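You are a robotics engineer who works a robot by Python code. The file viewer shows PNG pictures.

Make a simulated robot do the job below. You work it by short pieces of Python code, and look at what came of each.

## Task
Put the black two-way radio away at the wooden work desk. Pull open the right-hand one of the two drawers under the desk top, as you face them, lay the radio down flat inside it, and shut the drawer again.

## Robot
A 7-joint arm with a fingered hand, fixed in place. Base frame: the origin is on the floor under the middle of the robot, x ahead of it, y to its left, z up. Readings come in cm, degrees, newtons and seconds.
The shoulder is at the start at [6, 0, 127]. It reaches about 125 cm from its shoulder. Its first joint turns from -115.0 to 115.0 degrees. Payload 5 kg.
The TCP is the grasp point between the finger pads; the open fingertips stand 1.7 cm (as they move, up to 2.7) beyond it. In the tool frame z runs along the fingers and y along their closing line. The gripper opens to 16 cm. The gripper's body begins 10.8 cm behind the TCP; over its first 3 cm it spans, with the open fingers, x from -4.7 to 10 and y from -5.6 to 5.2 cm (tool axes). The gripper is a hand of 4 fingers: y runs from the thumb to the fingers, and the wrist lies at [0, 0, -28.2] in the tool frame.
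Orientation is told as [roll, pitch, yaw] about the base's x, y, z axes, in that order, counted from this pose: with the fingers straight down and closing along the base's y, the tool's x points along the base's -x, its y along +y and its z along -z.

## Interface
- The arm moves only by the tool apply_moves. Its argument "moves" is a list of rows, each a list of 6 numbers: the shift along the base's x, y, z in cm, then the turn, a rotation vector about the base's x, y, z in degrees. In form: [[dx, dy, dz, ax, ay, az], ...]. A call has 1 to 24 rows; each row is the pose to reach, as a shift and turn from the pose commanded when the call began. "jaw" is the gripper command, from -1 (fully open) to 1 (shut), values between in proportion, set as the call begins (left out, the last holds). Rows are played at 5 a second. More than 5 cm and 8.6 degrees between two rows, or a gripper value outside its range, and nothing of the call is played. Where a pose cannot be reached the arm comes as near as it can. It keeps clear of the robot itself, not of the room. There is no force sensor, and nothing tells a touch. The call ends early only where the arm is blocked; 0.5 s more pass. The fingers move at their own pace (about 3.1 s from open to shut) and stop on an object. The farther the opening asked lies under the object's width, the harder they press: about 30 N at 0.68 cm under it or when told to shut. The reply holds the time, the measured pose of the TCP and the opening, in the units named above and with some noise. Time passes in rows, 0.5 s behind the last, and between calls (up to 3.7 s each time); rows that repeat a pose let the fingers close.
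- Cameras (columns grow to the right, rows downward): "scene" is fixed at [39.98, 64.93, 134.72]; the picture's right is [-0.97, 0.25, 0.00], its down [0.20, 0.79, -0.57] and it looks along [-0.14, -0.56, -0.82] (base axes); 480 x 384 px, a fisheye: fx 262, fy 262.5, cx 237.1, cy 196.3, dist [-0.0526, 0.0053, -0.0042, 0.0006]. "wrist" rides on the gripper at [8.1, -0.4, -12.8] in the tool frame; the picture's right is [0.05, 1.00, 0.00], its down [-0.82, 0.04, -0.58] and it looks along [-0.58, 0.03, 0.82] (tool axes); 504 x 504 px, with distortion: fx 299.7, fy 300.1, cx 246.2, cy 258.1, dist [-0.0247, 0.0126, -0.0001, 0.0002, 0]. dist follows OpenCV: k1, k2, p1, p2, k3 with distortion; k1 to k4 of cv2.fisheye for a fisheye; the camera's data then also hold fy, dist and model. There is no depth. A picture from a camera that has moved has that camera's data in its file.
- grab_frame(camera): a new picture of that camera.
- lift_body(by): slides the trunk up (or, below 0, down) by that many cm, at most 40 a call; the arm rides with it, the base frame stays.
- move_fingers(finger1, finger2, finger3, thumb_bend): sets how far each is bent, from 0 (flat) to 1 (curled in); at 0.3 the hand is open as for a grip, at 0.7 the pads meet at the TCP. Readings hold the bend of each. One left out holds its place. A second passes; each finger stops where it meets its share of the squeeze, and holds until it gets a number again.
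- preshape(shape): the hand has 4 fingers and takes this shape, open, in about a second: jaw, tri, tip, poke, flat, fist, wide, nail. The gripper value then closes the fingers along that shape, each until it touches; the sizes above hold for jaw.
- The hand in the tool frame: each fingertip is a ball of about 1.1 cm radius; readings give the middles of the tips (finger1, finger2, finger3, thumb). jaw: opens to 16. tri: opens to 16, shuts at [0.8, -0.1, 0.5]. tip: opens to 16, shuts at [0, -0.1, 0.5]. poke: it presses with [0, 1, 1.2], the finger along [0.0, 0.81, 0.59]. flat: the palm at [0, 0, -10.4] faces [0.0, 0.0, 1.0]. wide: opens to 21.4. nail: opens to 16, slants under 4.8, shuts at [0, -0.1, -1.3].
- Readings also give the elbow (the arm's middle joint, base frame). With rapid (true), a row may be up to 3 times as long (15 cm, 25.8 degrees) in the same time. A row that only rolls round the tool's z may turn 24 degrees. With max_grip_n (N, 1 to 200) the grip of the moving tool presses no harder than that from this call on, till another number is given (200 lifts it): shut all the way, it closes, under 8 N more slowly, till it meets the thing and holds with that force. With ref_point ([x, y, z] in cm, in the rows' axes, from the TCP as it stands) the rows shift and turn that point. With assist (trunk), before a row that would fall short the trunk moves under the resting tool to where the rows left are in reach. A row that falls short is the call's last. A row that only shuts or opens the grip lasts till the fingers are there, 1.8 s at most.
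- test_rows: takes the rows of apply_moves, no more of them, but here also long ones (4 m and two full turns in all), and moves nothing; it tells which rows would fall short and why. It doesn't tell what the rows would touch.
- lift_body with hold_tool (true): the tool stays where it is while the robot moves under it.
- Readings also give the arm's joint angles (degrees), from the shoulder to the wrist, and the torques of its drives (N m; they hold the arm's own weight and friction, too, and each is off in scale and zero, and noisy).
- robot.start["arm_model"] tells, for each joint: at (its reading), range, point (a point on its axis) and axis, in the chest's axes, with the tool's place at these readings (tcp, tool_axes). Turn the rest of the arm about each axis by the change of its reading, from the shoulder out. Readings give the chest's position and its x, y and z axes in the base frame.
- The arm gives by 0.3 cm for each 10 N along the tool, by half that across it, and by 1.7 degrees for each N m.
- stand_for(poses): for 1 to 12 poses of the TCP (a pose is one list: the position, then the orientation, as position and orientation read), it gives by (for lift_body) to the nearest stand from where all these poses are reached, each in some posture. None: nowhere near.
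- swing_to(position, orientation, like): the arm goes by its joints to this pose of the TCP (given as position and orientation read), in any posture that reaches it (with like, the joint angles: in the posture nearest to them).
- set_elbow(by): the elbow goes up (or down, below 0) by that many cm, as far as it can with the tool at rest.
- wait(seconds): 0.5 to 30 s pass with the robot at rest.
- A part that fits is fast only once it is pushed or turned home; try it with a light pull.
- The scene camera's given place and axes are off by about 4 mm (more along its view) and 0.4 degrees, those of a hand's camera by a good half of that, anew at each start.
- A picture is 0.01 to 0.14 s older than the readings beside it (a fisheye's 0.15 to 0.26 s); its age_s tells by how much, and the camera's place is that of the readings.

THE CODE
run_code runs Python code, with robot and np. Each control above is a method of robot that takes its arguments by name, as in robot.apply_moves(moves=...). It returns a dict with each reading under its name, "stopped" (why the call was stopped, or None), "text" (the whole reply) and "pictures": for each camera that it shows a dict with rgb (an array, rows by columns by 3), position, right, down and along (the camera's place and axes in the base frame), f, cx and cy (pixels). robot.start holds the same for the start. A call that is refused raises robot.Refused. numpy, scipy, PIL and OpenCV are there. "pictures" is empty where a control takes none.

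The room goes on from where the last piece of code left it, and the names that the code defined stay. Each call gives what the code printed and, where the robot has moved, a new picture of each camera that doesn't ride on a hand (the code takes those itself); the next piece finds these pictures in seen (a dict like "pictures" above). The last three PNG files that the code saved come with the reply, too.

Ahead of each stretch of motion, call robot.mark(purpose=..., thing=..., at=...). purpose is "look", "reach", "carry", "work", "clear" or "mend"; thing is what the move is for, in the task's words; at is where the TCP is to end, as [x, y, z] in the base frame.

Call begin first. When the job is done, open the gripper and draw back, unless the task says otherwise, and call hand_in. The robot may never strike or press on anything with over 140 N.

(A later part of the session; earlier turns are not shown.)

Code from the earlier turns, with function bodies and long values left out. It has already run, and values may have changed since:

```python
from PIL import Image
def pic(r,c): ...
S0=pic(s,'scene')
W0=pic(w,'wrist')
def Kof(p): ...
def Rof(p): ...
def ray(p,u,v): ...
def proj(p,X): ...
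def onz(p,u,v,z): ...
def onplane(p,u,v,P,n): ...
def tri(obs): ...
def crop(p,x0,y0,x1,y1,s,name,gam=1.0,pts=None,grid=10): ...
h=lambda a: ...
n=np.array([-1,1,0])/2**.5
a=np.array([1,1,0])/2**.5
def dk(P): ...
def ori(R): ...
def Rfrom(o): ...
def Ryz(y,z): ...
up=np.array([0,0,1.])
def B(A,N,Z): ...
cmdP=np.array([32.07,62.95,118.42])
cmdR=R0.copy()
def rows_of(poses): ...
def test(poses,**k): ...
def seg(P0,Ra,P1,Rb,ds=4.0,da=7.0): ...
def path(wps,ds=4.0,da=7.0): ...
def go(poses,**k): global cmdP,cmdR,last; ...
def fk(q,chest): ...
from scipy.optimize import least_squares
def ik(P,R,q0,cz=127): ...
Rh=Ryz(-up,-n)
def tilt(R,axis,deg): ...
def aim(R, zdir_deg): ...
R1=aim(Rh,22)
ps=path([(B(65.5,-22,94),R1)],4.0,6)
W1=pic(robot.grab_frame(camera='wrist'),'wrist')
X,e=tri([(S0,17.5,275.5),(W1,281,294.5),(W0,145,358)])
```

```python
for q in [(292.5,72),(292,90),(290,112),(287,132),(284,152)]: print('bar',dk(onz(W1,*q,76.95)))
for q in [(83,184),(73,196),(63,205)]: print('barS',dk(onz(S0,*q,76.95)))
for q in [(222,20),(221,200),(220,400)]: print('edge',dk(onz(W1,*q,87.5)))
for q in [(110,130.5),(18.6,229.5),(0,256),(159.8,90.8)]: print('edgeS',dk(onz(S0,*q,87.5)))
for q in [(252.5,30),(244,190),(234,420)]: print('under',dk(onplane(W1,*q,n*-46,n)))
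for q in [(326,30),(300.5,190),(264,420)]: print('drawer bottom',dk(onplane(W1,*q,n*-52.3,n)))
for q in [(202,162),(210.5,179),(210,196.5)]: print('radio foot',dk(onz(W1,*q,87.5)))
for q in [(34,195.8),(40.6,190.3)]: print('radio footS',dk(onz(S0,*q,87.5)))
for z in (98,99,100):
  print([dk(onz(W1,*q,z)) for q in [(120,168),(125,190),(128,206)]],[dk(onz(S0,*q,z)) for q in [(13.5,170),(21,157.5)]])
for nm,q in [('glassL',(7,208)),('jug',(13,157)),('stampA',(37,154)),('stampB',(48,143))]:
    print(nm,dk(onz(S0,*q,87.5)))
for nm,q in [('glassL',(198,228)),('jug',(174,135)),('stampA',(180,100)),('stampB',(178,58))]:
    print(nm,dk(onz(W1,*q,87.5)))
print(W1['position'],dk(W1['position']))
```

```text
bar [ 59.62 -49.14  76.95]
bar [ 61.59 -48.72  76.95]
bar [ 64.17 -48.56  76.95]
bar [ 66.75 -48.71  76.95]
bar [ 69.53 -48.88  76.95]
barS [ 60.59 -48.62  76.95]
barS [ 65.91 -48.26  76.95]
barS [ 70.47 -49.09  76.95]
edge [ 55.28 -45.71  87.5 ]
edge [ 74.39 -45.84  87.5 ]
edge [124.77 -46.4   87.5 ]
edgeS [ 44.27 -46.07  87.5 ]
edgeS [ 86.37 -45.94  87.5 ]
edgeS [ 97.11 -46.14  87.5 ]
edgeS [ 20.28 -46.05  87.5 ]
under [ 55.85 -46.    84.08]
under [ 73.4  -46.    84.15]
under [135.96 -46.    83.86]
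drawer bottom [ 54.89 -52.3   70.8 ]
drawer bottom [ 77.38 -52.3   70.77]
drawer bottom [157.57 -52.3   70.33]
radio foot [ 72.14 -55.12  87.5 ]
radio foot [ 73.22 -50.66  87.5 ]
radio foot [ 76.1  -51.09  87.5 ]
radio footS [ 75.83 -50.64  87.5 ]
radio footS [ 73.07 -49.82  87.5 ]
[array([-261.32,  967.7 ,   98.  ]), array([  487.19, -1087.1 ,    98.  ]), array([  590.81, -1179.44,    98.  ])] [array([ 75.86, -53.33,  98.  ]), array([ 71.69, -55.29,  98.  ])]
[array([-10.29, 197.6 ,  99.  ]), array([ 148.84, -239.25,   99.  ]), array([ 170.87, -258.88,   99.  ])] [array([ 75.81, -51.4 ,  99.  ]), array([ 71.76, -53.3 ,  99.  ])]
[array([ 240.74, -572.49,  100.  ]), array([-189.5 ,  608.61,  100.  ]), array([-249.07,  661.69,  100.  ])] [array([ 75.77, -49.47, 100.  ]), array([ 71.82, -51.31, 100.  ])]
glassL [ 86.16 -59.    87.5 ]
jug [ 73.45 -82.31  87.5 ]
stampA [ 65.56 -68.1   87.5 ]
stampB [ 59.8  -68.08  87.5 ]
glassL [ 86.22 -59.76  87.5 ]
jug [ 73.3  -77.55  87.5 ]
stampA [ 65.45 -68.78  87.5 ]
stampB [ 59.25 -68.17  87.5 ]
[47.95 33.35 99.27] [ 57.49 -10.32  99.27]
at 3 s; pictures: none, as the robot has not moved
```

```python
ps=path([(B(65.1,-38,77),Rh)],2.6,4)
print(len(ps))
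r=go(ps,jaw=0.4)
W2=pic(robot.grab_frame(camera='wrist'),'wrist')
crop(W2,0,0,504,504,2,'a.png',0.7,grid=20,pts=proj(W2,[B(58.55,-52.3,77),B(71.6,-52.3,77),B(65.1,-48.5,77)]))
```

```text
9
t: 5.7
position: [72.68, 19.31, 77.02]
orientation: [-90.0, -0.3, 45.0]
grip_width: 5.39
shape: jaw
bend: [0.58, 0.58, 0.58, 0.55]
fingertips: [[3.01, 3.53, 0.61], [0.05, 3.44, 0.63], [-3.01, 3.44, 0.63], [0.01, -4.2, 0.39]]
joint angles: [-57.6, 94.4, -22.2, 80.6, -72.9, 70.0, -10.3]
joint torques: [-0.8, -44.23, -6.04, -1.49, -0.37, 1.67, 0.43]
elbow: [33.85, 40.98, 119.06]
joints allow a turn about the tool's z of: [90.0, -160.0]
trunk travel left (down, up): [-62.5, 36.5]
chest position: [0.0, -0.01, 127.02]
chest axes: [[1.0, 0.0001, 0.0001], [-0.0001, 1.0, -0.0003], [-0.0001, 0.0003, 1.0]]
desk [ 65.05 -37.74  77.02] cmd [ 65.1 -38.   77. ] rot err [ 0.21 -0.21 -0.  ]
at 6 s; pictures: scene, a.png
```

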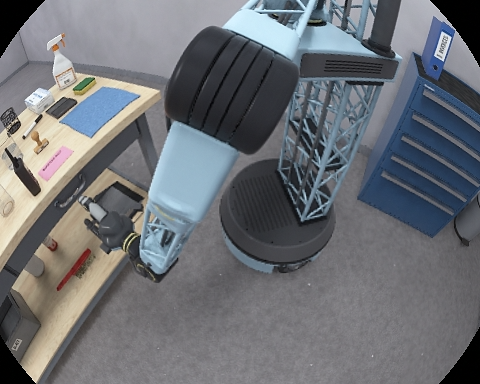

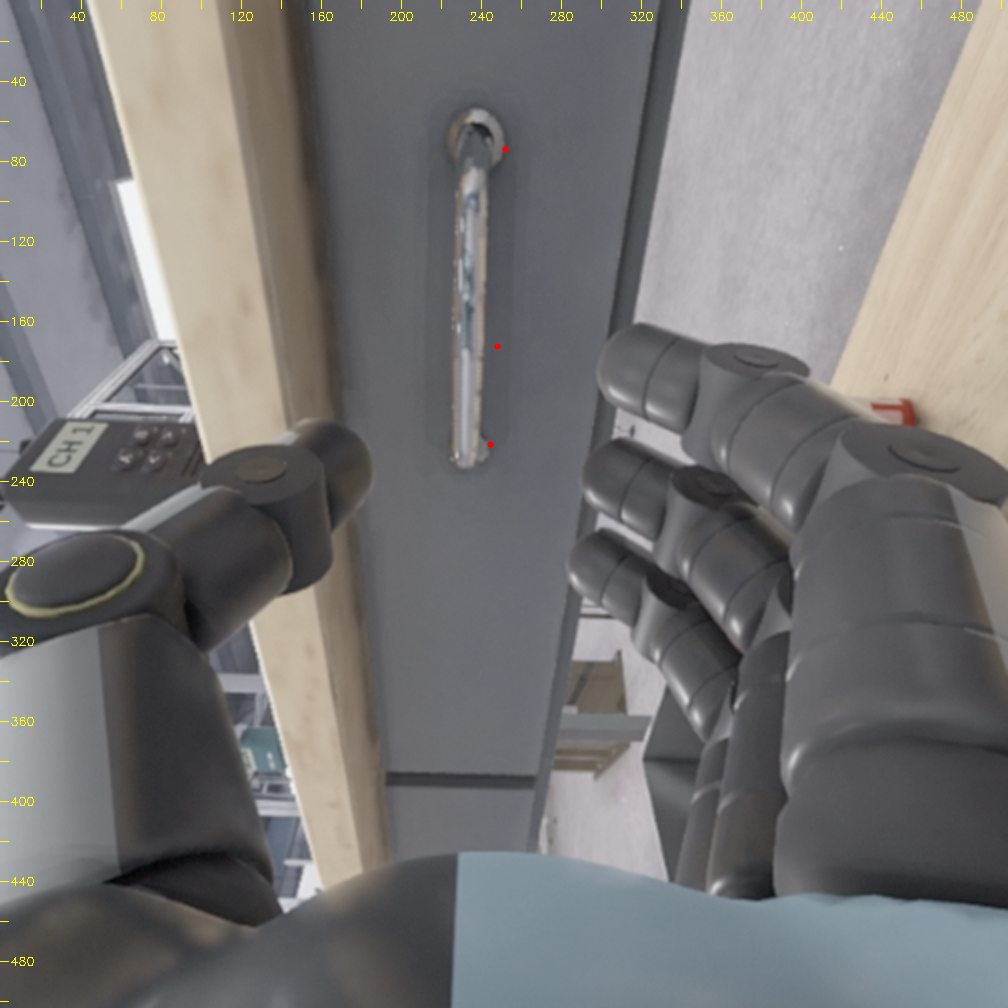

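```python
for nm,s_,w_,w2 in [('hR',(81.7,176.5),(280.5,58.5),(237,68.5)),('hL',(56.5,203.3),(271.5,158.5),(234,223)),('gapbot',(17.5,275.5),(281,294.5),(265.5,390))]:
    X,e=tri([(W2,*w2),(W1,*w_)]);print(nm,dk(X),e)
    X,e=tri([(W2,*w2),(S0,*s_)]);print(nm,dk(X),e)
    X,e=tri([(W2,*w2),(S0,*s_),(W1,*w_)]);print(nm,dk(X),e)
for q in [(235,100),(233.5,150),(233,200)]: print(dk(onplane(W2,*q,n*-47,n)))
for z in (78,78.2):
  for q in [(292.5,72),(292,90),(290,112),(287,132),(284,152)]: print('bar',dk(onz(W1,*q,z)))
  for q in [(83,184),(73,196),(63,205)]: print('barS',dk(onz(S0,*q,z)))
print(proj(W2,[r['position']+Rfrom(r['orientation'])@np.array(t) for t in r['fingertips']]))
crop(W2,0,180,130,290,7,'a.png',0.6)
crop(W2,200,40,280,250,5,'b.png',0.6)
```

```text
hR [ 58.2  -50.47  78.15] [0.08, 0.08]
hR [ 58.59 -50.82  78.01] [0.48, 0.48]
hR [ 58.49 -50.85  77.98] [0.39, 0.57, 0.2]
hL [ 70.84 -50.47  78.06] [0.03, 0.03]
hL [ 71.53 -51.34  77.96] [0.24, 0.24]
hL [ 71.37 -51.29  77.84] [0.26, 0.34, 0.33]
gapbot [ 99.9  -50.73  72.52] [0.05, 0.05]
gapbot [101.38 -51.52  72.28] [0.16, 0.16]
gapbot [101.24 -51.6   72.1 ] [0.29, 0.26, 0.39]
[ 59.72 -47.    78.14]
[ 62.96 -47.    78.17]
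[ 66.85 -47.    78.12]
bar [ 59.52 -47.31  78.  ]
bar [ 61.4  -46.92  78.  ]
bar [ 63.86 -46.76  78.  ]
bar [ 66.31 -46.91  78.  ]
bar [ 68.96 -47.07  78.  ]
barS [ 60.83 -47.41  78.  ]
barS [ 66.06 -47.06  78.  ]
barS [ 70.53 -47.88  78.  ]
bar [ 59.5  -46.96  78.2 ]
bar [ 61.36 -46.57  78.2 ]
bar [ 63.8  -46.41  78.2 ]
bar [ 66.23 -46.56  78.2 ]
bar [ 68.86 -46.72  78.2 ]
barS [ 60.88 -47.18  78.2 ]
barS [ 66.09 -46.83  78.2 ]
barS [ 70.55 -47.65  78.2 ]
[[327.   187.31]
 [313.68 240.4 ]
 [304.19 284.74]
 [167.11 236.9 ]]
at 6 s; pictures: a.png, b.png
```

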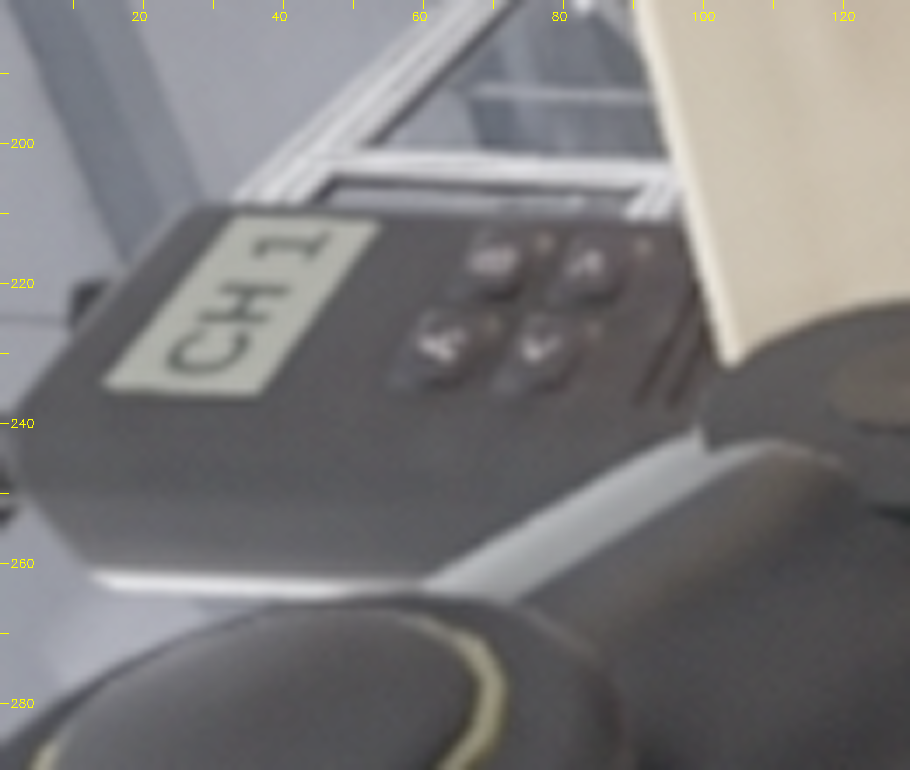

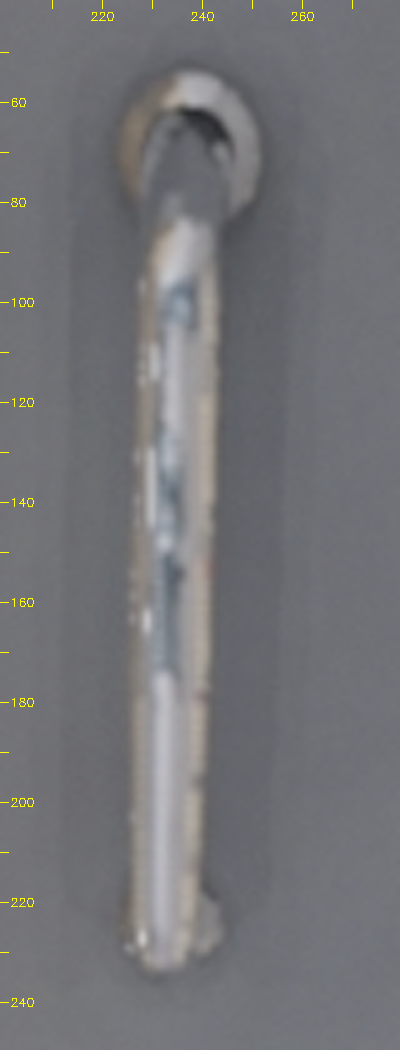

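```python
Pt=np.array(r['position']);Rt=Rfrom(r['orientation'])
def tool(X): return (X-Pt)@Rt
for nm,q,x in [('j2',(37,286),1.5),('j2 out',(2,290),1.5),('j3',(131,234),1.3),('j3 out',(101,238),1.3),('link out',(60,262),0.5),('f j3',(376,178),4.2),('f j2',(461,227),4.3)]:
    print(nm,tool(onplane(W2,*q,Pt+Rt[:,0]*x,Rt[:,0])))
# desk front edges: two-view line fit
def line_fit(views):
    def f(x):
        res=[]
        for p,qs in views:
            for q in qs:
                o,d=ray(p,*q);c=np.cross(d,a);c/=np.linalg.norm(c)
                res.append((B(0,x[0],x[1])-o)@c)
        return res
    s=least_squares(f,[-45,86]);return s.x,s.fun
print('top edge',line_fit([(W1,[(222,20),(221,200)]),(W2,[(44,2),(91,180),(102,230)])]))
print('under edge',line_fit([(W1,[(252.5,30),(244,190)]),(W2,[(104,2),(141,200)])]))
print('drawer bottom',line_fit([(W1,[(326,30),(300.5,190)]),(W2,[(328,2),(305,160)])]))
for nm,w1,w2 in [('dispTL',(133,182.5),(14.5,234.5)),('dispTR',(130,167),(33.5,210.3)),('dispBR',(146,166),(54,211.5)),('dispBL',(150,181),(37,236))]:
    X,e=tri([(W1,*w1),(W2,*w2)]);print(nm,dk(X),e)
```

```text
j2 [ 1.5  -7.07 -5.39]
j2 out [ 1.5  -8.04 -5.65]
j3 [ 1.3  -5.22 -1.57]
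j3 out [ 1.3  -6.35 -2.  ]
link out [ 0.5  -7.95 -2.75]
f j3 [ 4.2   4.88 -1.17]
f j2 [ 4.3   5.92 -5.22]
top edge (array([-44.65,  87.87]), array([ 0.02, -0.02,  0.02,  0.06, -0.07]))
under edge (array([-44.63,  84.7 ]), array([ 0.03, -0.04, -0.1 ,  0.1 ]))
drawer bottom (array([-50.  ,  72.34]), array([-0.01,  0.01, -0.06,  0.06]))
dispTL [ 71.79 -48.37  98.14] [0.02, 0.02]
dispTR [ 70.98 -51.76  98.08] [0.02, 0.02]
dispBR [ 71.01 -51.74  96.05] [0.02, 0.02]
dispBL [ 71.82 -48.35  96.09] [0.01, 0.01]
at 6 s; pictures: none, as the robot has not moved
```

```python
Rg=aim(Rh,-12)
test([(B(64.6,-42,77.5),Rg),(B(64.6,-47.4,78.1),Rg),(B(64.6,-12,78.1),Rg)])
robot.mark(purpose='reach',thing='handle of the right-hand drawer',at=[float(x) for x in B(64.6,-47.4,78.1)])
ps=path([(B(64.6,-42.5,77.7),Rg)],1.5,3)+[(B(64.6,N,z),Rg) for N,z in[(-44,77.85),(-45.4,78),(-46.6,78.1),(-47.4,78.1)]]
r=go(ps,jaw=0.6)
W3=pic(robot.grab_frame(camera='wrist'),'wrist')
crop(W3,0,0,504,504,2,'a.png',0.7,grid=20,pts=proj(W3,[B(58.2,-50.5,78.1),B(70.85,-50.5,78.1),B(64.6,-46.7,78.1)]))
```

```text
every row is in reach
fingertips at the last pose, as now bent (base frame): [[52.9, 34.1, 74.8], [55.0, 36.2, 74.9], [57.2, 38.4, 74.9], [53.8, 37.5, 82.3]]
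t: 8.1
position: [79.18, 12.02, 78.22]
orientation: [-102.2, 0.1, 44.8]
grip_width: 3.19
shape: jaw
bend: [0.62, 0.62, 0.62, 0.62]
fingertips: [[3.01, 2.74, 0.61], [-0.01, 2.72, 0.64], [-3.05, 2.63, 0.6], [-0.04, -2.87, 0.42]]
joint angles: [-48.4, 101.1, -24.4, 71.4, -80.1, 79.4, -10.1]
joint torques: [-1.13, -43.92, -5.55, -1.18, -0.47, 1.74, 0.42]
elbow: [39.3, 34.77, 113.67]
joints allow a turn about the tool's z of: [70.0, -160.0]
trunk travel left (down, up): [-62.5, 36.5]
chest position: [-0.05, 0.03, 127.13]
chest axes: [[1.0, 0.0, -0.0002], [0.0, 1.0, -0.0002], [0.0002, 0.0002, 1.0]]
desk [ 64.49 -47.49  78.22] cmd [ 64.6 -47.4  78.1] rot err [-0.21 -0.07 -0.2 ]
at 8 s; pictures: scene, a.png
```

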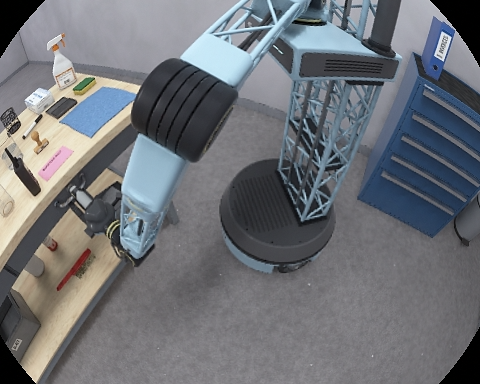

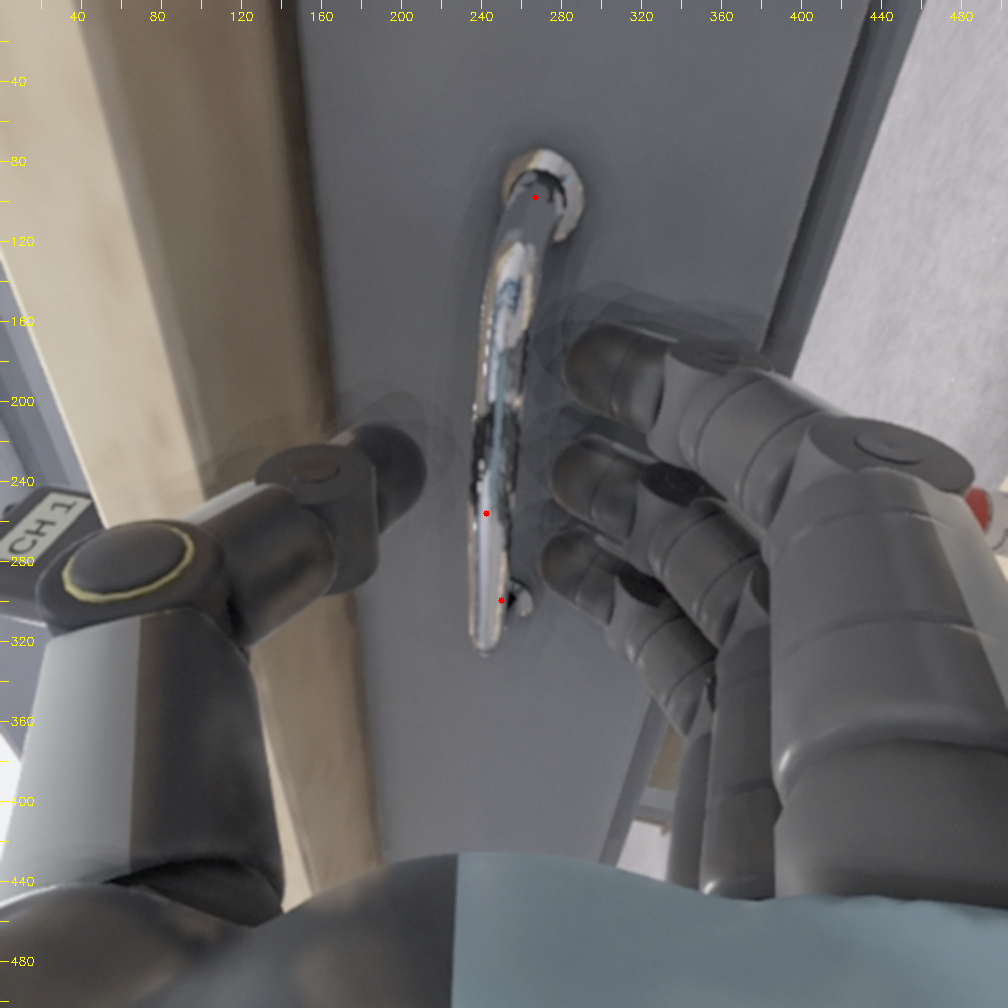

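```python
r=go([(cmdP,cmdR)]*2,jaw=1.0,max_grip_n=35)
W4=pic(robot.grab_frame(camera='wrist'),'wrist')
robot.mark(purpose='work',thing='right-hand drawer',at=[float(x) for x in B(64.6,-20,78.1)])
r=go([(B(64.6,N,78.1),Rg) for N in(-47,-46.3,-45.4)])
W5=pic(robot.grab_frame(camera='wrist'),'wrist')
Image.fromarray(np.hstack([W4['rgb'],W5['rgb']])).resize((1512,756)).save('a.png')
```

```text
t: 10.3
position: [79.38, 11.72, 78.11]
orientation: [-102.1, 0.0, 44.8]
grip_width: 0.0
shape: jaw
bend: [0.72, 0.7, 0.73, 0.72]
fingertips: [[3.03, 0.42, 0.47], [0.01, 0.93, 0.63], [-3.01, 0.39, 0.37], [0.06, -0.66, 0.14]]
joint angles: [-48.2, 101.0, -24.5, 71.4, -80.3, 79.2, -10.1]
joint torques: [-4.63, -43.18, -3.5, -1.93, -0.2, 1.57, 0.37]
elbow: [39.57, 35.03, 113.7]
joints allow a turn about the tool's z of: [70.0, -160.0]
trunk travel left (down, up): [-62.5, 36.5]
chest position: [-0.04, 0.01, 127.14]
chest axes: [[1.0, -0.0005, -0.0002], [0.0005, 1.0, -0.0001], [0.0002, 0.0001, 1.0]]
desk [ 64.42 -47.84  78.11] cmd [ 64.6 -47.4  78.1] rot err [-0.07 -0.07 -0.2 ]
t: 11.4
position: [77.9, 13.5, 78.22]
orientation: [-102.0, 0.1, 45.0]
grip_width: 0.0
shape: jaw
bend: [0.74, 0.7, 0.74, 0.71]
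fingertips: [[3.0, 0.17, 0.32], [0.01, 1.06, 0.62], [-2.98, 0.0, 0.25], [0.09, -0.63, 0.21]]
joint angles: [-49.8, 100.6, -23.7, 72.4, -79.4, 80.1, -9.9]
joint torques: [-4.26, -43.86, -2.7, -2.86, -0.49, 1.56, 0.35]
elbow: [38.46, 36.25, 114.1]
joints allow a turn about the tool's z of: [60.0, -160.0]
trunk travel left (down, up): [-62.5, 36.5]
chest position: [-0.07, 0.01, 127.13]
chest axes: [[1.0, 0.0008, -0.0002], [-0.0008, 1.0, -0.0001], [0.0002, 0.0001, 1.0]]
desk [ 64.63 -45.54  78.22] cmd [ 64.6 -45.4  78.1] rot err [-0.07  0.07 -0.  ]
at 11 s; pictures: scene, a.png
```

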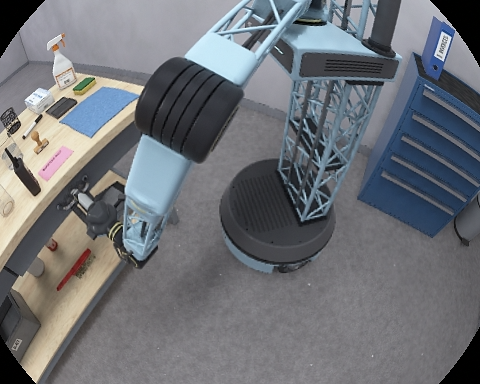

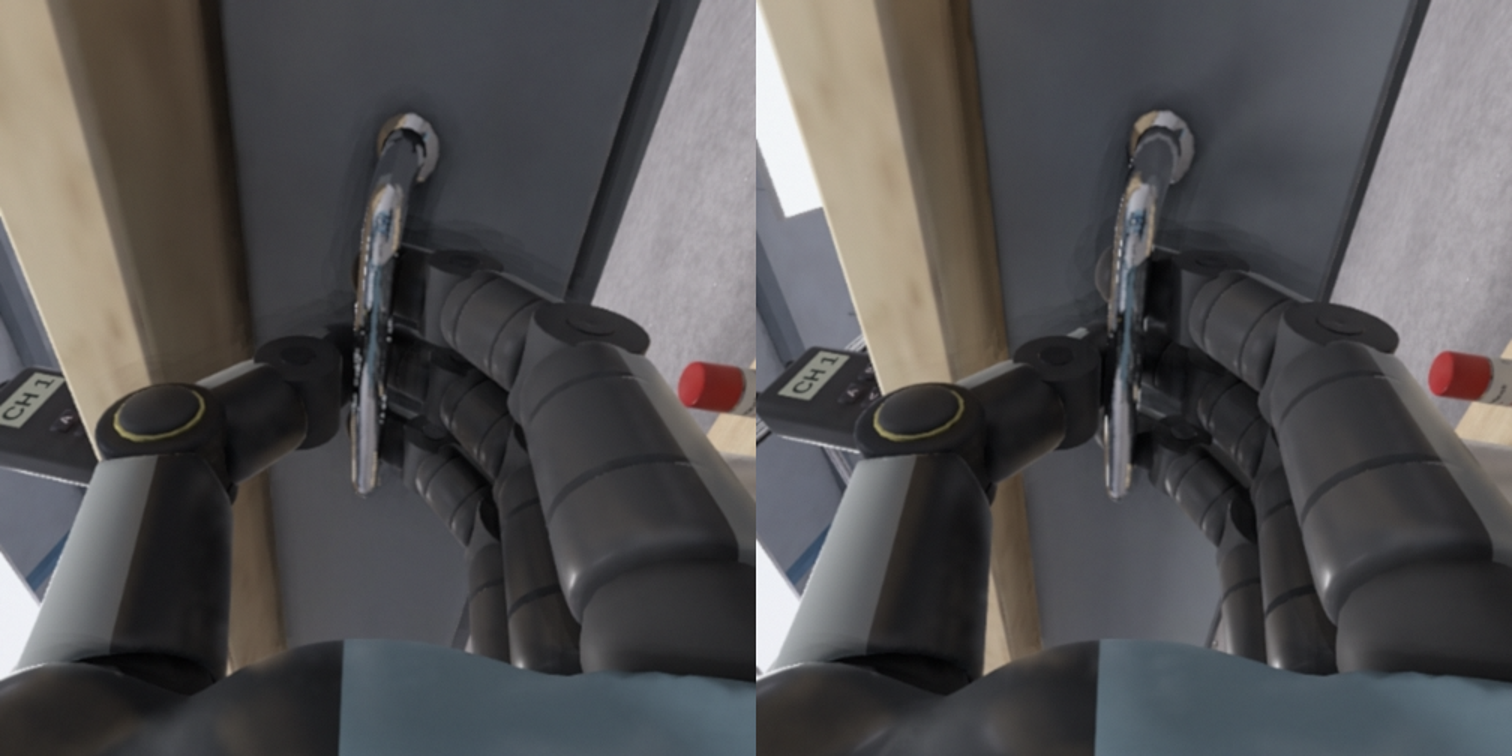

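```python
def smooth(P0,P1,N):
    t=np.arange(1,N+1)/N; s=t*t*(3-2*t); s=0.3*t+0.7*s
    return [P0+(P1-P0)*k for k in s]
r=go([(p,Rg) for p in smooth(cmdP,B(64.6,-24.5,78.1),14)])
S1=pic(robot.grab_frame(camera='scene'),'scene')
W6=pic(robot.grab_frame(camera='wrist'),'wrist')
crop(S1,0,80,240,384,4,'a.png',0.7,grid=20)
crop(W6,0,0,504,504,2,'b.png',0.7,grid=20)
```

```text
t: 14.8
position: [63.08, 28.25, 78.3]
orientation: [-101.9, 0.1, 45.0]
grip_width: 0.0
shape: jaw
bend: [0.74, 0.7, 0.74, 0.71]
fingertips: [[3.0, -0.13, 0.31], [-0.01, 1.12, 0.78], [-3.0, -0.16, 0.2], [0.09, -0.63, 0.21]]
joint angles: [-59.9, 97.1, -10.4, 74.5, -74.6, 94.2, -10.9]
joint torques: [-4.24, -42.91, 0.27, -3.41, -0.37, 1.31, 0.35]
elbow: [31.66, 42.0, 116.9]
joints allow a turn about the tool's z of: [10.0, -160.0]
trunk travel left (down, up): [-62.5, 36.5]
chest position: [-0.09, 0.02, 127.0]
chest axes: [[1.0, 0.0001, 0.0], [-0.0001, 1.0, 0.0], [0.0, 0.0, 1.0]]
desk [ 64.58 -24.63  78.3 ] cmd [ 64.6 -24.5  78.1] rot err [-0.    0.14 -0.  ]
at 15 s; pictures: scene, a.png, b.png
```

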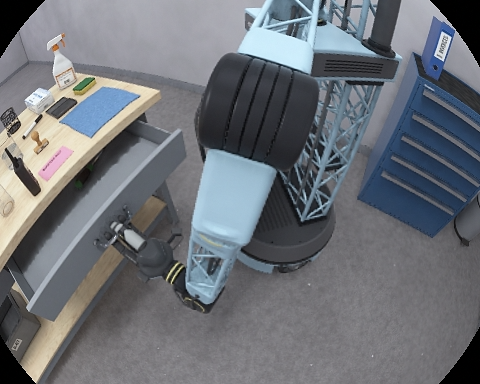

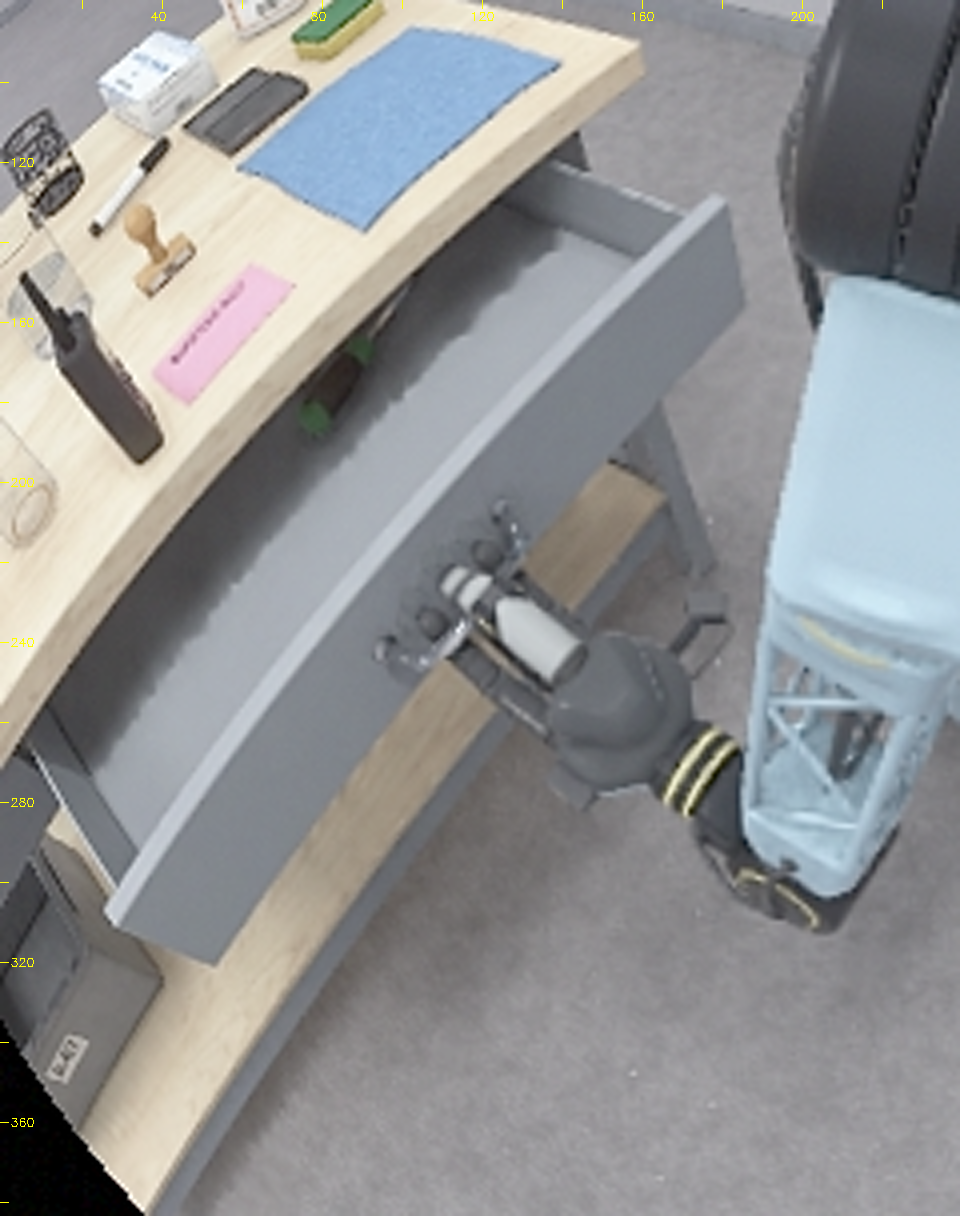

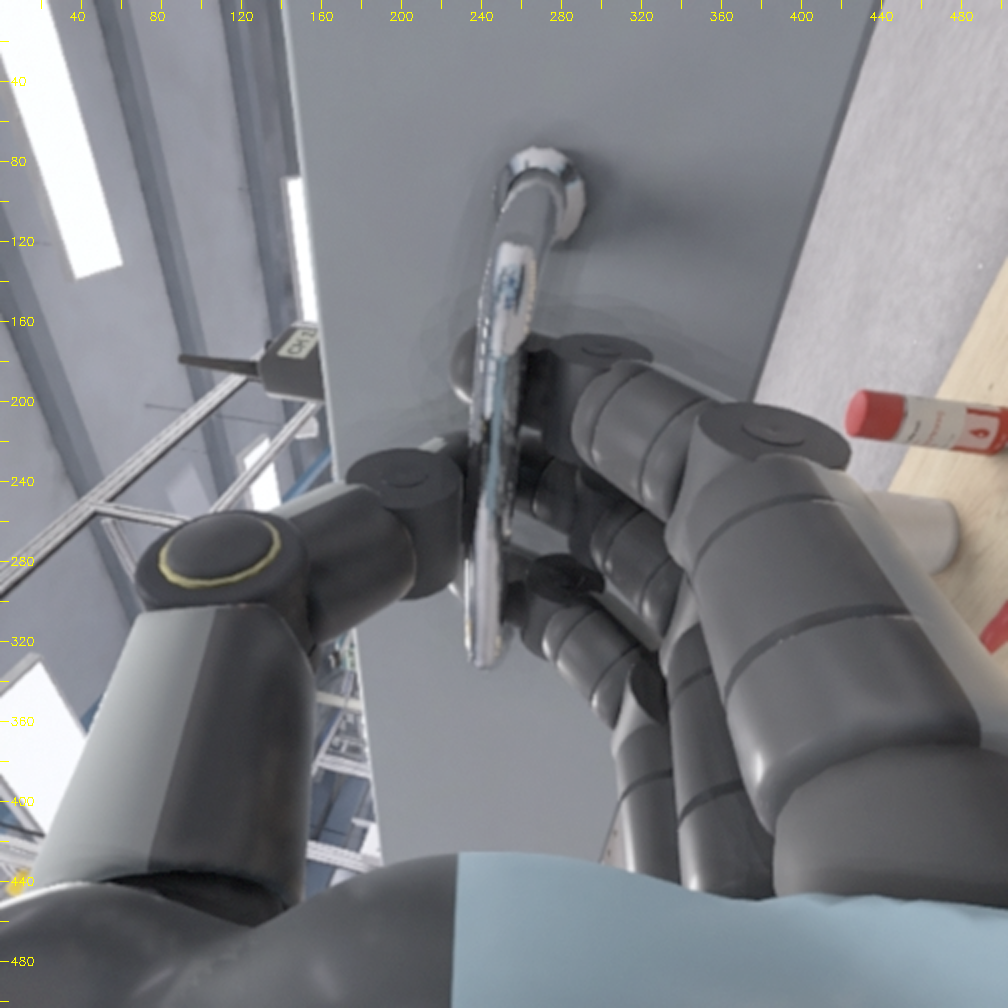

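```python
crop(S1,0,230,80,330,9,'a.png',0.7)
crop(S1,100,110,200,190,9,'b.png',0.7)
nf=-50.6+23
for nm,q in [('front top L',(30,311.5)),('front bot L',(53.3,320.3)),('front top R',(180.3,129)),('front bot R',(185.3,155))]:
    print(nm,dk(onplane(S1,*q,n*nf,n)))
for z in (83.5,84):
  for nm,q in [('front top inner L',(26.5,307.5)),('outer',(30,311.5)),('inner R',(177,128.5))]: print(nm,dk(onz(S1,*q,z)))
for z in (73,74,75):
  for nm,q in [('sd end',(78,185)),('sd neck',(91,165)),('sd tip',(104,148)),('floor R',(125,131)),('floor R2',(157,144)),('floor L',(12,257)),('floor L2',(33.5,292))]: print(nm,dk(onz(S1,*q,z)))
```

```text
front top L [ 99.82 -27.6   83.13]
front bot L [ 99.65 -27.6   72.32]
front top R [ 31.24 -27.6   84.48]
front bot R [ 31.35 -27.6   73.14]
front top inner L [ 99.89 -29.08  83.5 ]
outer [ 99.63 -27.27  83.5 ]
inner R [ 30.69 -29.6   83.5 ]
front top inner L [ 99.64 -28.62  84.  ]
outer [ 99.38 -26.84  84.  ]
inner R [ 31.12 -29.14  84.  ]
sd end [ 61.1  -54.84  73.  ]
sd neck [ 52.06 -57.49  73.  ]
sd tip [ 43.38 -59.46  73.  ]
floor R [ 32.34 -58.46  73.  ]
floor R2 [ 31.86 -40.44  73.  ]
floor L [ 99.05 -58.86  73.  ]
floor L2 [ 99.06 -39.71  73.  ]
sd end [ 61.32 -53.67  74.  ]
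sd neck [ 52.42 -56.27  74.  ]
sd tip [ 43.87 -58.21  74.  ]
floor R [ 33.02 -57.22  74.  ]
floor R2 [ 32.55 -39.5   74.  ]
floor L [ 98.65 -57.62  74.  ]
floor L2 [ 98.66 -38.78  74.  ]
sd end [ 61.53 -52.49  75.  ]
sd neck [ 52.78 -55.05  75.  ]
sd tip [ 44.37 -56.96  75.  ]
floor R [ 33.7  -55.99  75.  ]
floor R2 [ 33.23 -38.56  75.  ]
floor L [ 98.25 -56.38  75.  ]
floor L2 [ 98.25 -37.85  75.  ]
at 15 s; pictures: a.png, b.png
```

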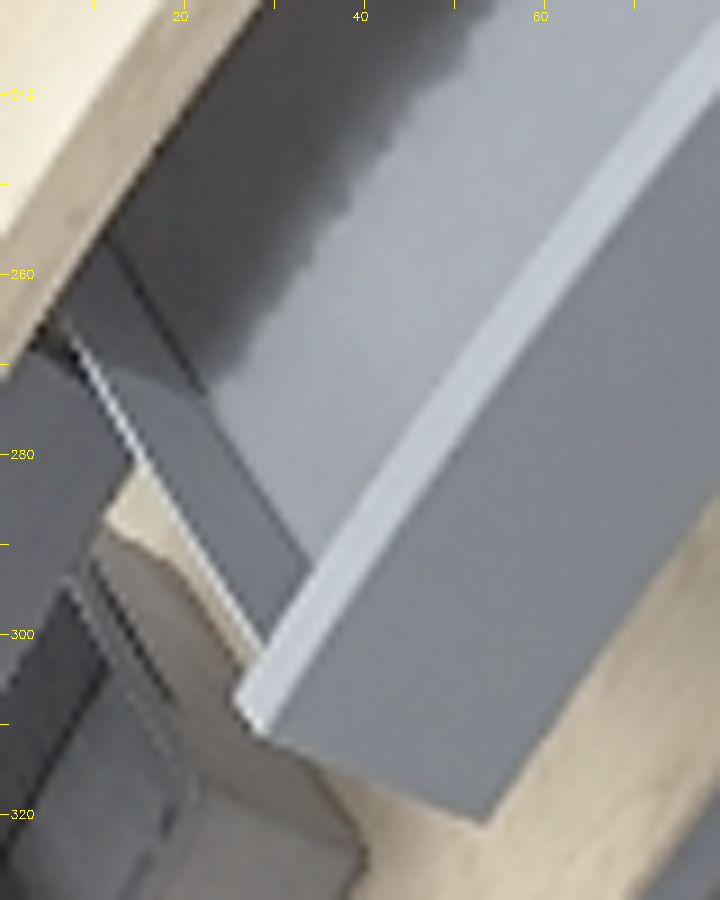

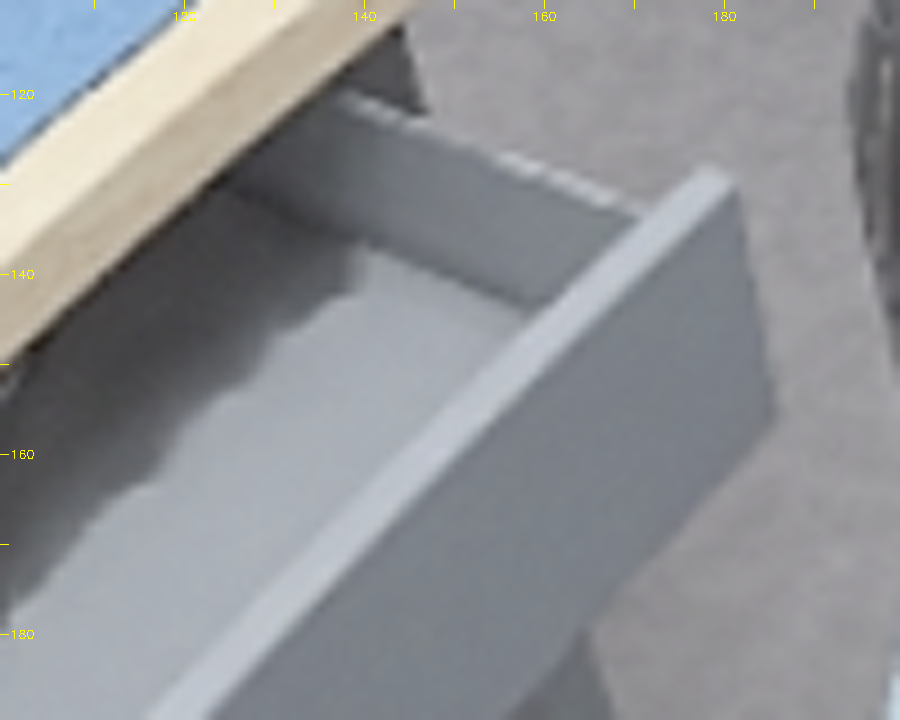

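```python
robot.mark(purpose='work',thing='right-hand drawer',at=[float(x) for x in B(64.6,-18,78.1)])
for tgt in (-21,-18):
    r=go(path([(B(64.6,tgt,78.1),Rg)],0.9))
    lag=dk(cmdP)[1]-dk(r['position'])[1]; print('lag',lag)
    if lag>0.5 or r['stopped']: break
S2=pic(robot.grab_frame(camera='scene'),'scene')
W7=pic(robot.grab_frame(camera='wrist'),'wrist')
crop(S2,0,80,240,384,4,'a.png',0.7,grid=20)
crop(W7,0,0,504,504,2,'b.png',0.7,grid=20)
```

```text
t: 16.1
position: [60.58, 30.69, 78.15]
orientation: [-101.9, 0.1, 45.0]
grip_width: 0.0
shape: jaw
bend: [0.74, 0.7, 0.74, 0.71]
fingertips: [[3.0, -0.13, 0.31], [-0.01, 1.12, 0.78], [-2.97, -0.03, 0.32], [0.09, -0.63, 0.21]]
joint angles: [-62.0, 97.1, -9.1, 73.7, -72.9, 96.1, -11.7]
joint torques: [-5.08, -41.81, 1.81, -3.4, -0.26, 1.14, 0.43]
elbow: [29.55, 43.56, 116.98]
joints allow a turn about the tool's z of: [0.0, -160.0]
trunk travel left (down, up): [-62.5, 36.5]
chest position: [-0.07, 0.02, 127.0]
chest axes: [[1.0, 0.0001, -0.0001], [-0.0001, 1.0, 0.0], [0.0001, 0.0, 1.0]]
desk [ 64.54 -21.14  78.15] cmd [ 64.6 -21.   78.1] rot err [-0.    0.14 -0.  ]
lag 0.1354216896659075
t: 17.4
position: [58.69, 32.79, 78.15]
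orientation: [-101.8, 0.2, 44.9]
grip_width: 0.0
shape: jaw
bend: [0.74, 0.69, 0.75, 0.71]
fingertips: [[3.0, -0.13, 0.31], [-0.01, 1.12, 0.78], [-2.98, -0.17, 0.25], [-0.05, -0.52, 0.22]]
joint angles: [-61.0, 96.6, -4.4, 72.9, -75.3, 100.5, -11.5]
joint torques: [-4.55, -43.56, 2.51, -3.37, -0.76, 0.96, 0.44]
elbow: [30.13, 42.77, 116.72]
joints allow a turn about the tool's z of: [10.0, -160.0]
trunk travel left (down, up): [-62.5, 36.5]
chest position: [0.04, 0.15, 126.86]
chest axes: [[1.0, 0.0001, -0.0003], [-0.0001, 1.0, 0.0], [0.0003, 0.0, 1.0]]
desk [ 64.69 -18.31  78.15] cmd [ 64.6 -18.   78.1] rot err [ 0.    0.28 -0.1 ]
lag 0.31406563273158383
at 17 s; pictures: scene, a.png, b.png
```

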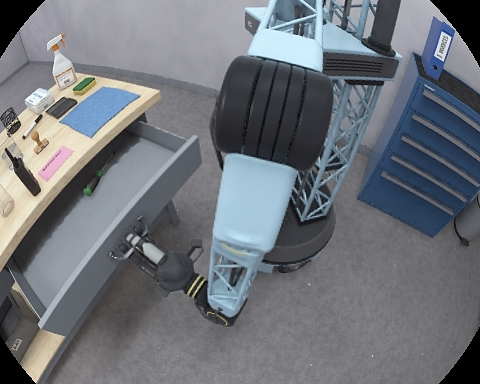

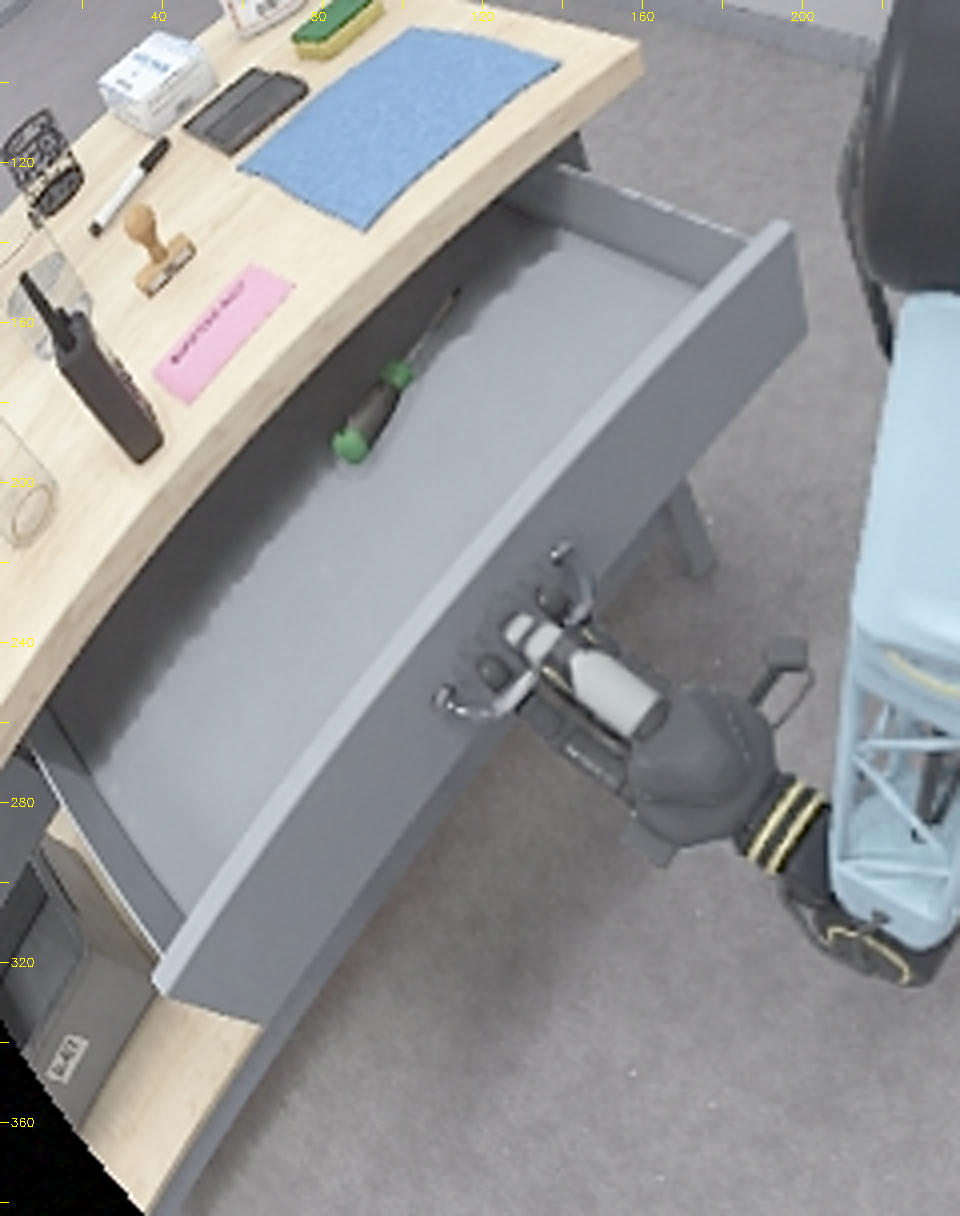

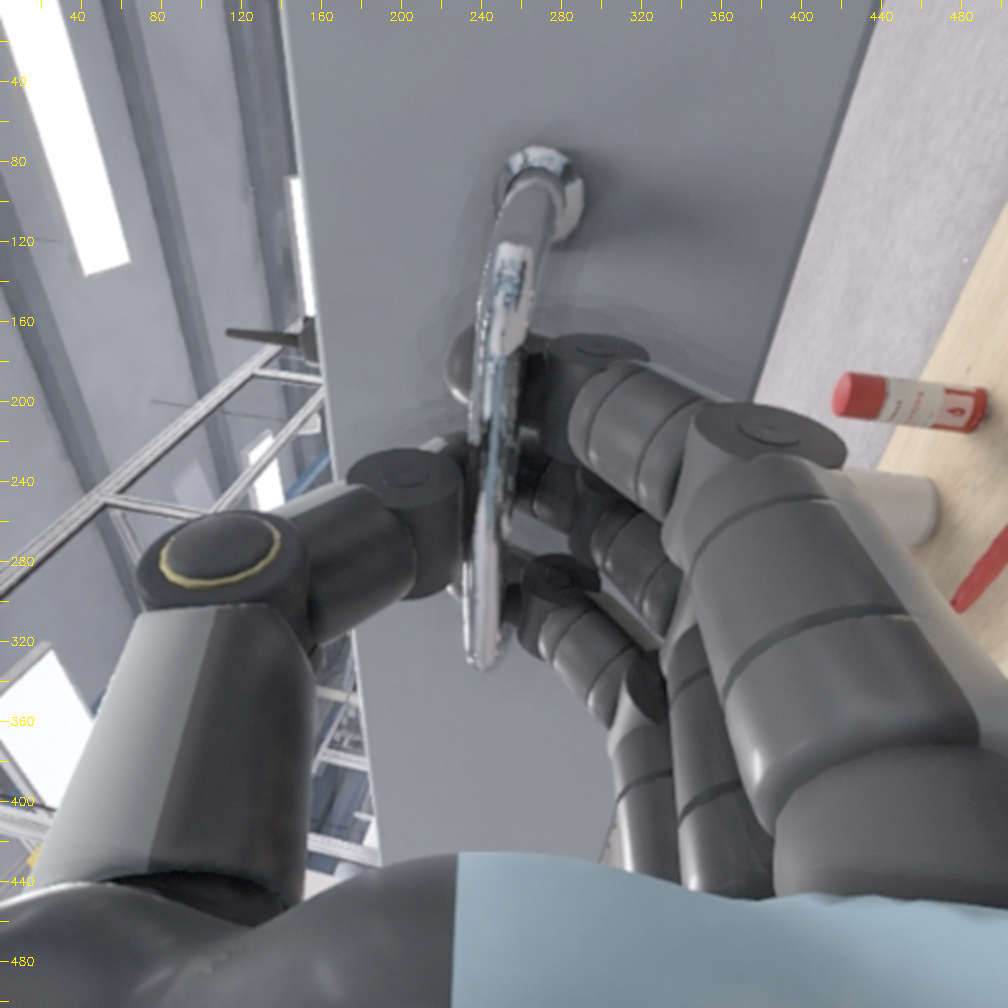

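```python
r_=r
Pt=np.array(r['position']);Rt=Rfrom(r['orientation'])
for nm,q in [('fin',(165,295.5)),('fin2',(158,284)),('cam',(197,240)),('flangeL',(189,297)),('flangeR',(204,278)),('housingL',(206,315)),('housingL2',(229,325)),('palmL',(157,272)),('palmR',(188,258))]:
    print(nm,tool(onplane(S2,*q,Pt,Rt[:,1])))
def box(c,ang,wd,th,z0,z1):
    f=a*np.cos(ang)-n*np.sin(ang); s=-a*np.sin(ang)-n*np.cos(ang)
    return [B(c[0],c[1],z)+f*i*th/2+s*j*wd/2 for z in(z0,z1) for i in(-1,1) for j in(-1,1)]
bx=box((72.95,-50.4),np.radians(13.4),5.4,3.2,87.9,99.9)
crop(W1,100,140,230,230,7,'a.png',0.55,pts=proj(W1,bx))
crop(W2,0,180,130,290,7,'b.png',0.6,pts=proj(W2,bx))
crop(S0,0,140,60,210,12,'c.png',0.45,pts=proj(S0,bx))
ang=np.radians(13.4); fwd=a*np.cos(ang)-n*np.sin(ang); side=-a*np.sin(ang)-n*np.cos(ang)
tl=np.radians(10)
Rpick=Ryz(side,fwd*np.cos(tl)-up*np.sin(tl)); Ppick=B(72.95,-50.4,94.5)-0.7*fwd
Rplace=Ryz(-n,-up*np.cos(tl)-a*np.sin(tl)); Pplace=B(72,-34,76)
rng=np.random.default_rng(0)
for nm,P,R in(('pick',Ppick,Rpick),('place',Pplace,Rplace)):
    sols=[]
    for i in range(60):
        q0=np.r_[rng.uniform(-50,40),rng.uniform(30,90),rng.uniform(-50,50),95,rng.uniform(-160,160),rng.uniform(-100,100),rng.uniform(-170,170)]
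        q,e=ik(P,R,q0)
        if e<0.1: sols.append(q)
    print(nm)
    for q in sorted(sols,key=lambda q:(q[5]>0,q[2]))[::2]: print('  ',q.round(0),fk(q,np.array([0,0,127]))[2][3].round(0))
```

```text
fin [ -6.68   0.   -14.88]
fin2 [ -5.37  -0.   -11.9 ]
cam [  9.61   0.   -13.23]
flangeL [ -3.58  -0.   -19.73]
flangeR [  2.45   0.   -20.09]
housingL [ -5.02   0.   -25.43]
housingL2 [ -4.18  -0.   -31.3 ]
palmL [-3.08 -0.   -9.96]
palmR [  4.4    0.   -14.07]
pick
   [-56. 108. -71. 108.  14. -87. 169.] [ 36.  37. 110.]
   [-27.  71. -30. 108. -18. -85. 119.] [ 50.  20. 140.]
   [-17.  67. -18. 108. -24. -81. 108.] [ 52.  12. 143.]
   [-13.  66. -14. 108. -26. -79. 104.] [ 52.  10. 144.]
   [ -8.  65.  -8. 108. -29. -77. 100.] [ 53.   6. 144.]
   [ -6.  65.  -6. 108. -29. -76.  98.] [ 53.   4. 144.]
   [  7.  65.  10. 108. -34. -69.  87.] [ 53.  -5. 144.]
   [ 11.  66.  14. 108. -36. -67.  84.] [ 53.  -8. 144.]
   [ 18.  68.  23. 108. -38. -63.  77.] [ 52. -14. 142.]
   [ 27.  72.  33. 108. -40. -57.  68.] [ 50. -20. 139.]
   [ 32.  76.  39. 108. -40. -53.  62.] [ 49. -24. 136.]
   [ 36.  80.  45. 108. -40. -48.  55.] [ 48. -27. 133.]
   [ 45.  90.  56. 108. -38. -39.  39.] [ 44. -33. 124.]
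   [ 53. 105.  68. 108. -28. -29.  13.] [ 38. -36. 113.]
   [ 59. 130.  87. 108.  12. -25. -51.] [ 29. -30.  95.]
   [ -57.  111.  -73.  108. -164.   86.   -8.] [ 34.  36. 108.]
   [ -57.  111.  -73.  108. -164.   86.   -8.] [ 34.  36. 108.]
   [ -57.  111.  -73.  108. -164.   86.   -8.] [ 34.  36. 108.]
   [ -57.  111.  -73.  108. -164.   86.   -8.] [ 34.  36. 108.]
   [-14.  66. -15. 108. 154.  80. -75.] [ 52.  10. 143.]
   [  3.  65.   5. 108. 147.  71. -90.] [ 53.  -3. 144.]
   [ 13.  67.  17. 108. 144.  66. -99.] [ 52. -10. 143.]
   [  23.   70.   27.  108.  141.   60. -108.] [ 51. -17. 141.]
   [  24.   71.   29.  108.  141.   59. -109.] [ 51. -18. 140.]
   [  28.   73.   34.  108.  140.   56. -113.] [ 50. -21. 138.]
   [  30.   74.   36.  108.  140.   54. -115.] [ 50. -22. 137.]
   [ 56. 114.  75. 108. 164.  25. 172.] [ 35. -35. 106.]
   [ 56. 114.  75. 108. 164.  25. 172.] [ 35. -35. 106.]
   [  59.  133.   89.  108. -164.   25.  122.] [ 28. -29.  93.]
place
   [ -51.   84.  -50.   74. -120.  -60. -145.] [ 40.  36. 129.]
   [ -46.   80.  -41.   74. -130.  -55. -140.] [ 42.  34. 133.]
   [ -43.   77.  -34.   74. -139.  -51. -136.] [ 44.  32. 135.]
   [ -39.   75.  -28.   74. -146.  -49. -132.] [ 45.  30. 136.]
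   [ -39.   75.  -27.   74. -148.  -48. -131.] [ 46.  29. 136.]
   [ -34.   73.  -18.   74. -160.  -46. -124.] [ 48.  26. 138.]
   [ -32.   72.  -15.   74. -164.  -45. -121.] [ 48.  25. 138.]
   [ -32.   72.  -15.   74. -164.  -45. -121.] [ 48.  25. 138.]
   [-13.  73.  17.  74. 152. -47. -94.] [ 53.  12. 138.]
   [-12.  73.  18.  74. 150. -48. -93.] [ 54.  11. 138.]
   [ -8.  74.  25.  74. 141. -50. -88.] [ 54.   9. 137.]
   [ -3.  77.  33.  74. 131. -54. -83.] [ 55.   5. 135.]
   [ -2.  77.  35.  74. 129. -55. -82.] [ 55.   4. 134.]
   [  2.  81.  45.  74. 119. -60. -78.] [ 56.   1. 132.]
   [  6.  86.  53.  74. 109. -66. -75.] [ 56.  -2. 128.]
   [  9.  90.  60.  74. 103. -71. -74.] [ 56.  -4. 125.]
   [ 13.  99.  75.  74.  88. -82. -73.] [ 55.  -7. 118.]
   [-49.  82. -46.  74.  56.  57.  37.] [ 41.  35. 131.]
   [-39.  75. -28.  74.  34.  49.  48.] [ 45.  30. 136.]
   [-36.  74. -23.  74.  26.  47.  52.] [ 46.  28. 137.]
   [-30.  72. -12.  74.  11.  45.  62.] [ 49.  23. 139.]
   [-25.  71.  -3.  74.  -1.  44.  69.] [ 50.  20. 139.]
   [-22.  71.   1.  74.  -6.  44.  73.] [ 51.  18. 139.]
   [-20.  71.   5.  74. -12.  45.  76.] [ 52.  17. 139.]
   [-17.  72.   9.  74. -18.  45.  80.] [ 52.  15. 139.]
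   [-16.  72.  12.  74. -22.  46.  82.] [ 53.  14. 139.]
   [-12.  73.  18.  74. -30.  48.  87.] [ 54.  11. 138.]
   [ -6.  75.  29.  74. -43.  52.  94.] [ 55.   7. 136.]
   [ -5.  76.  30.  74. -45.  52.  95.] [ 55.   6. 136.]
at 17 s; pictures: a.png, b.png, c.png
```

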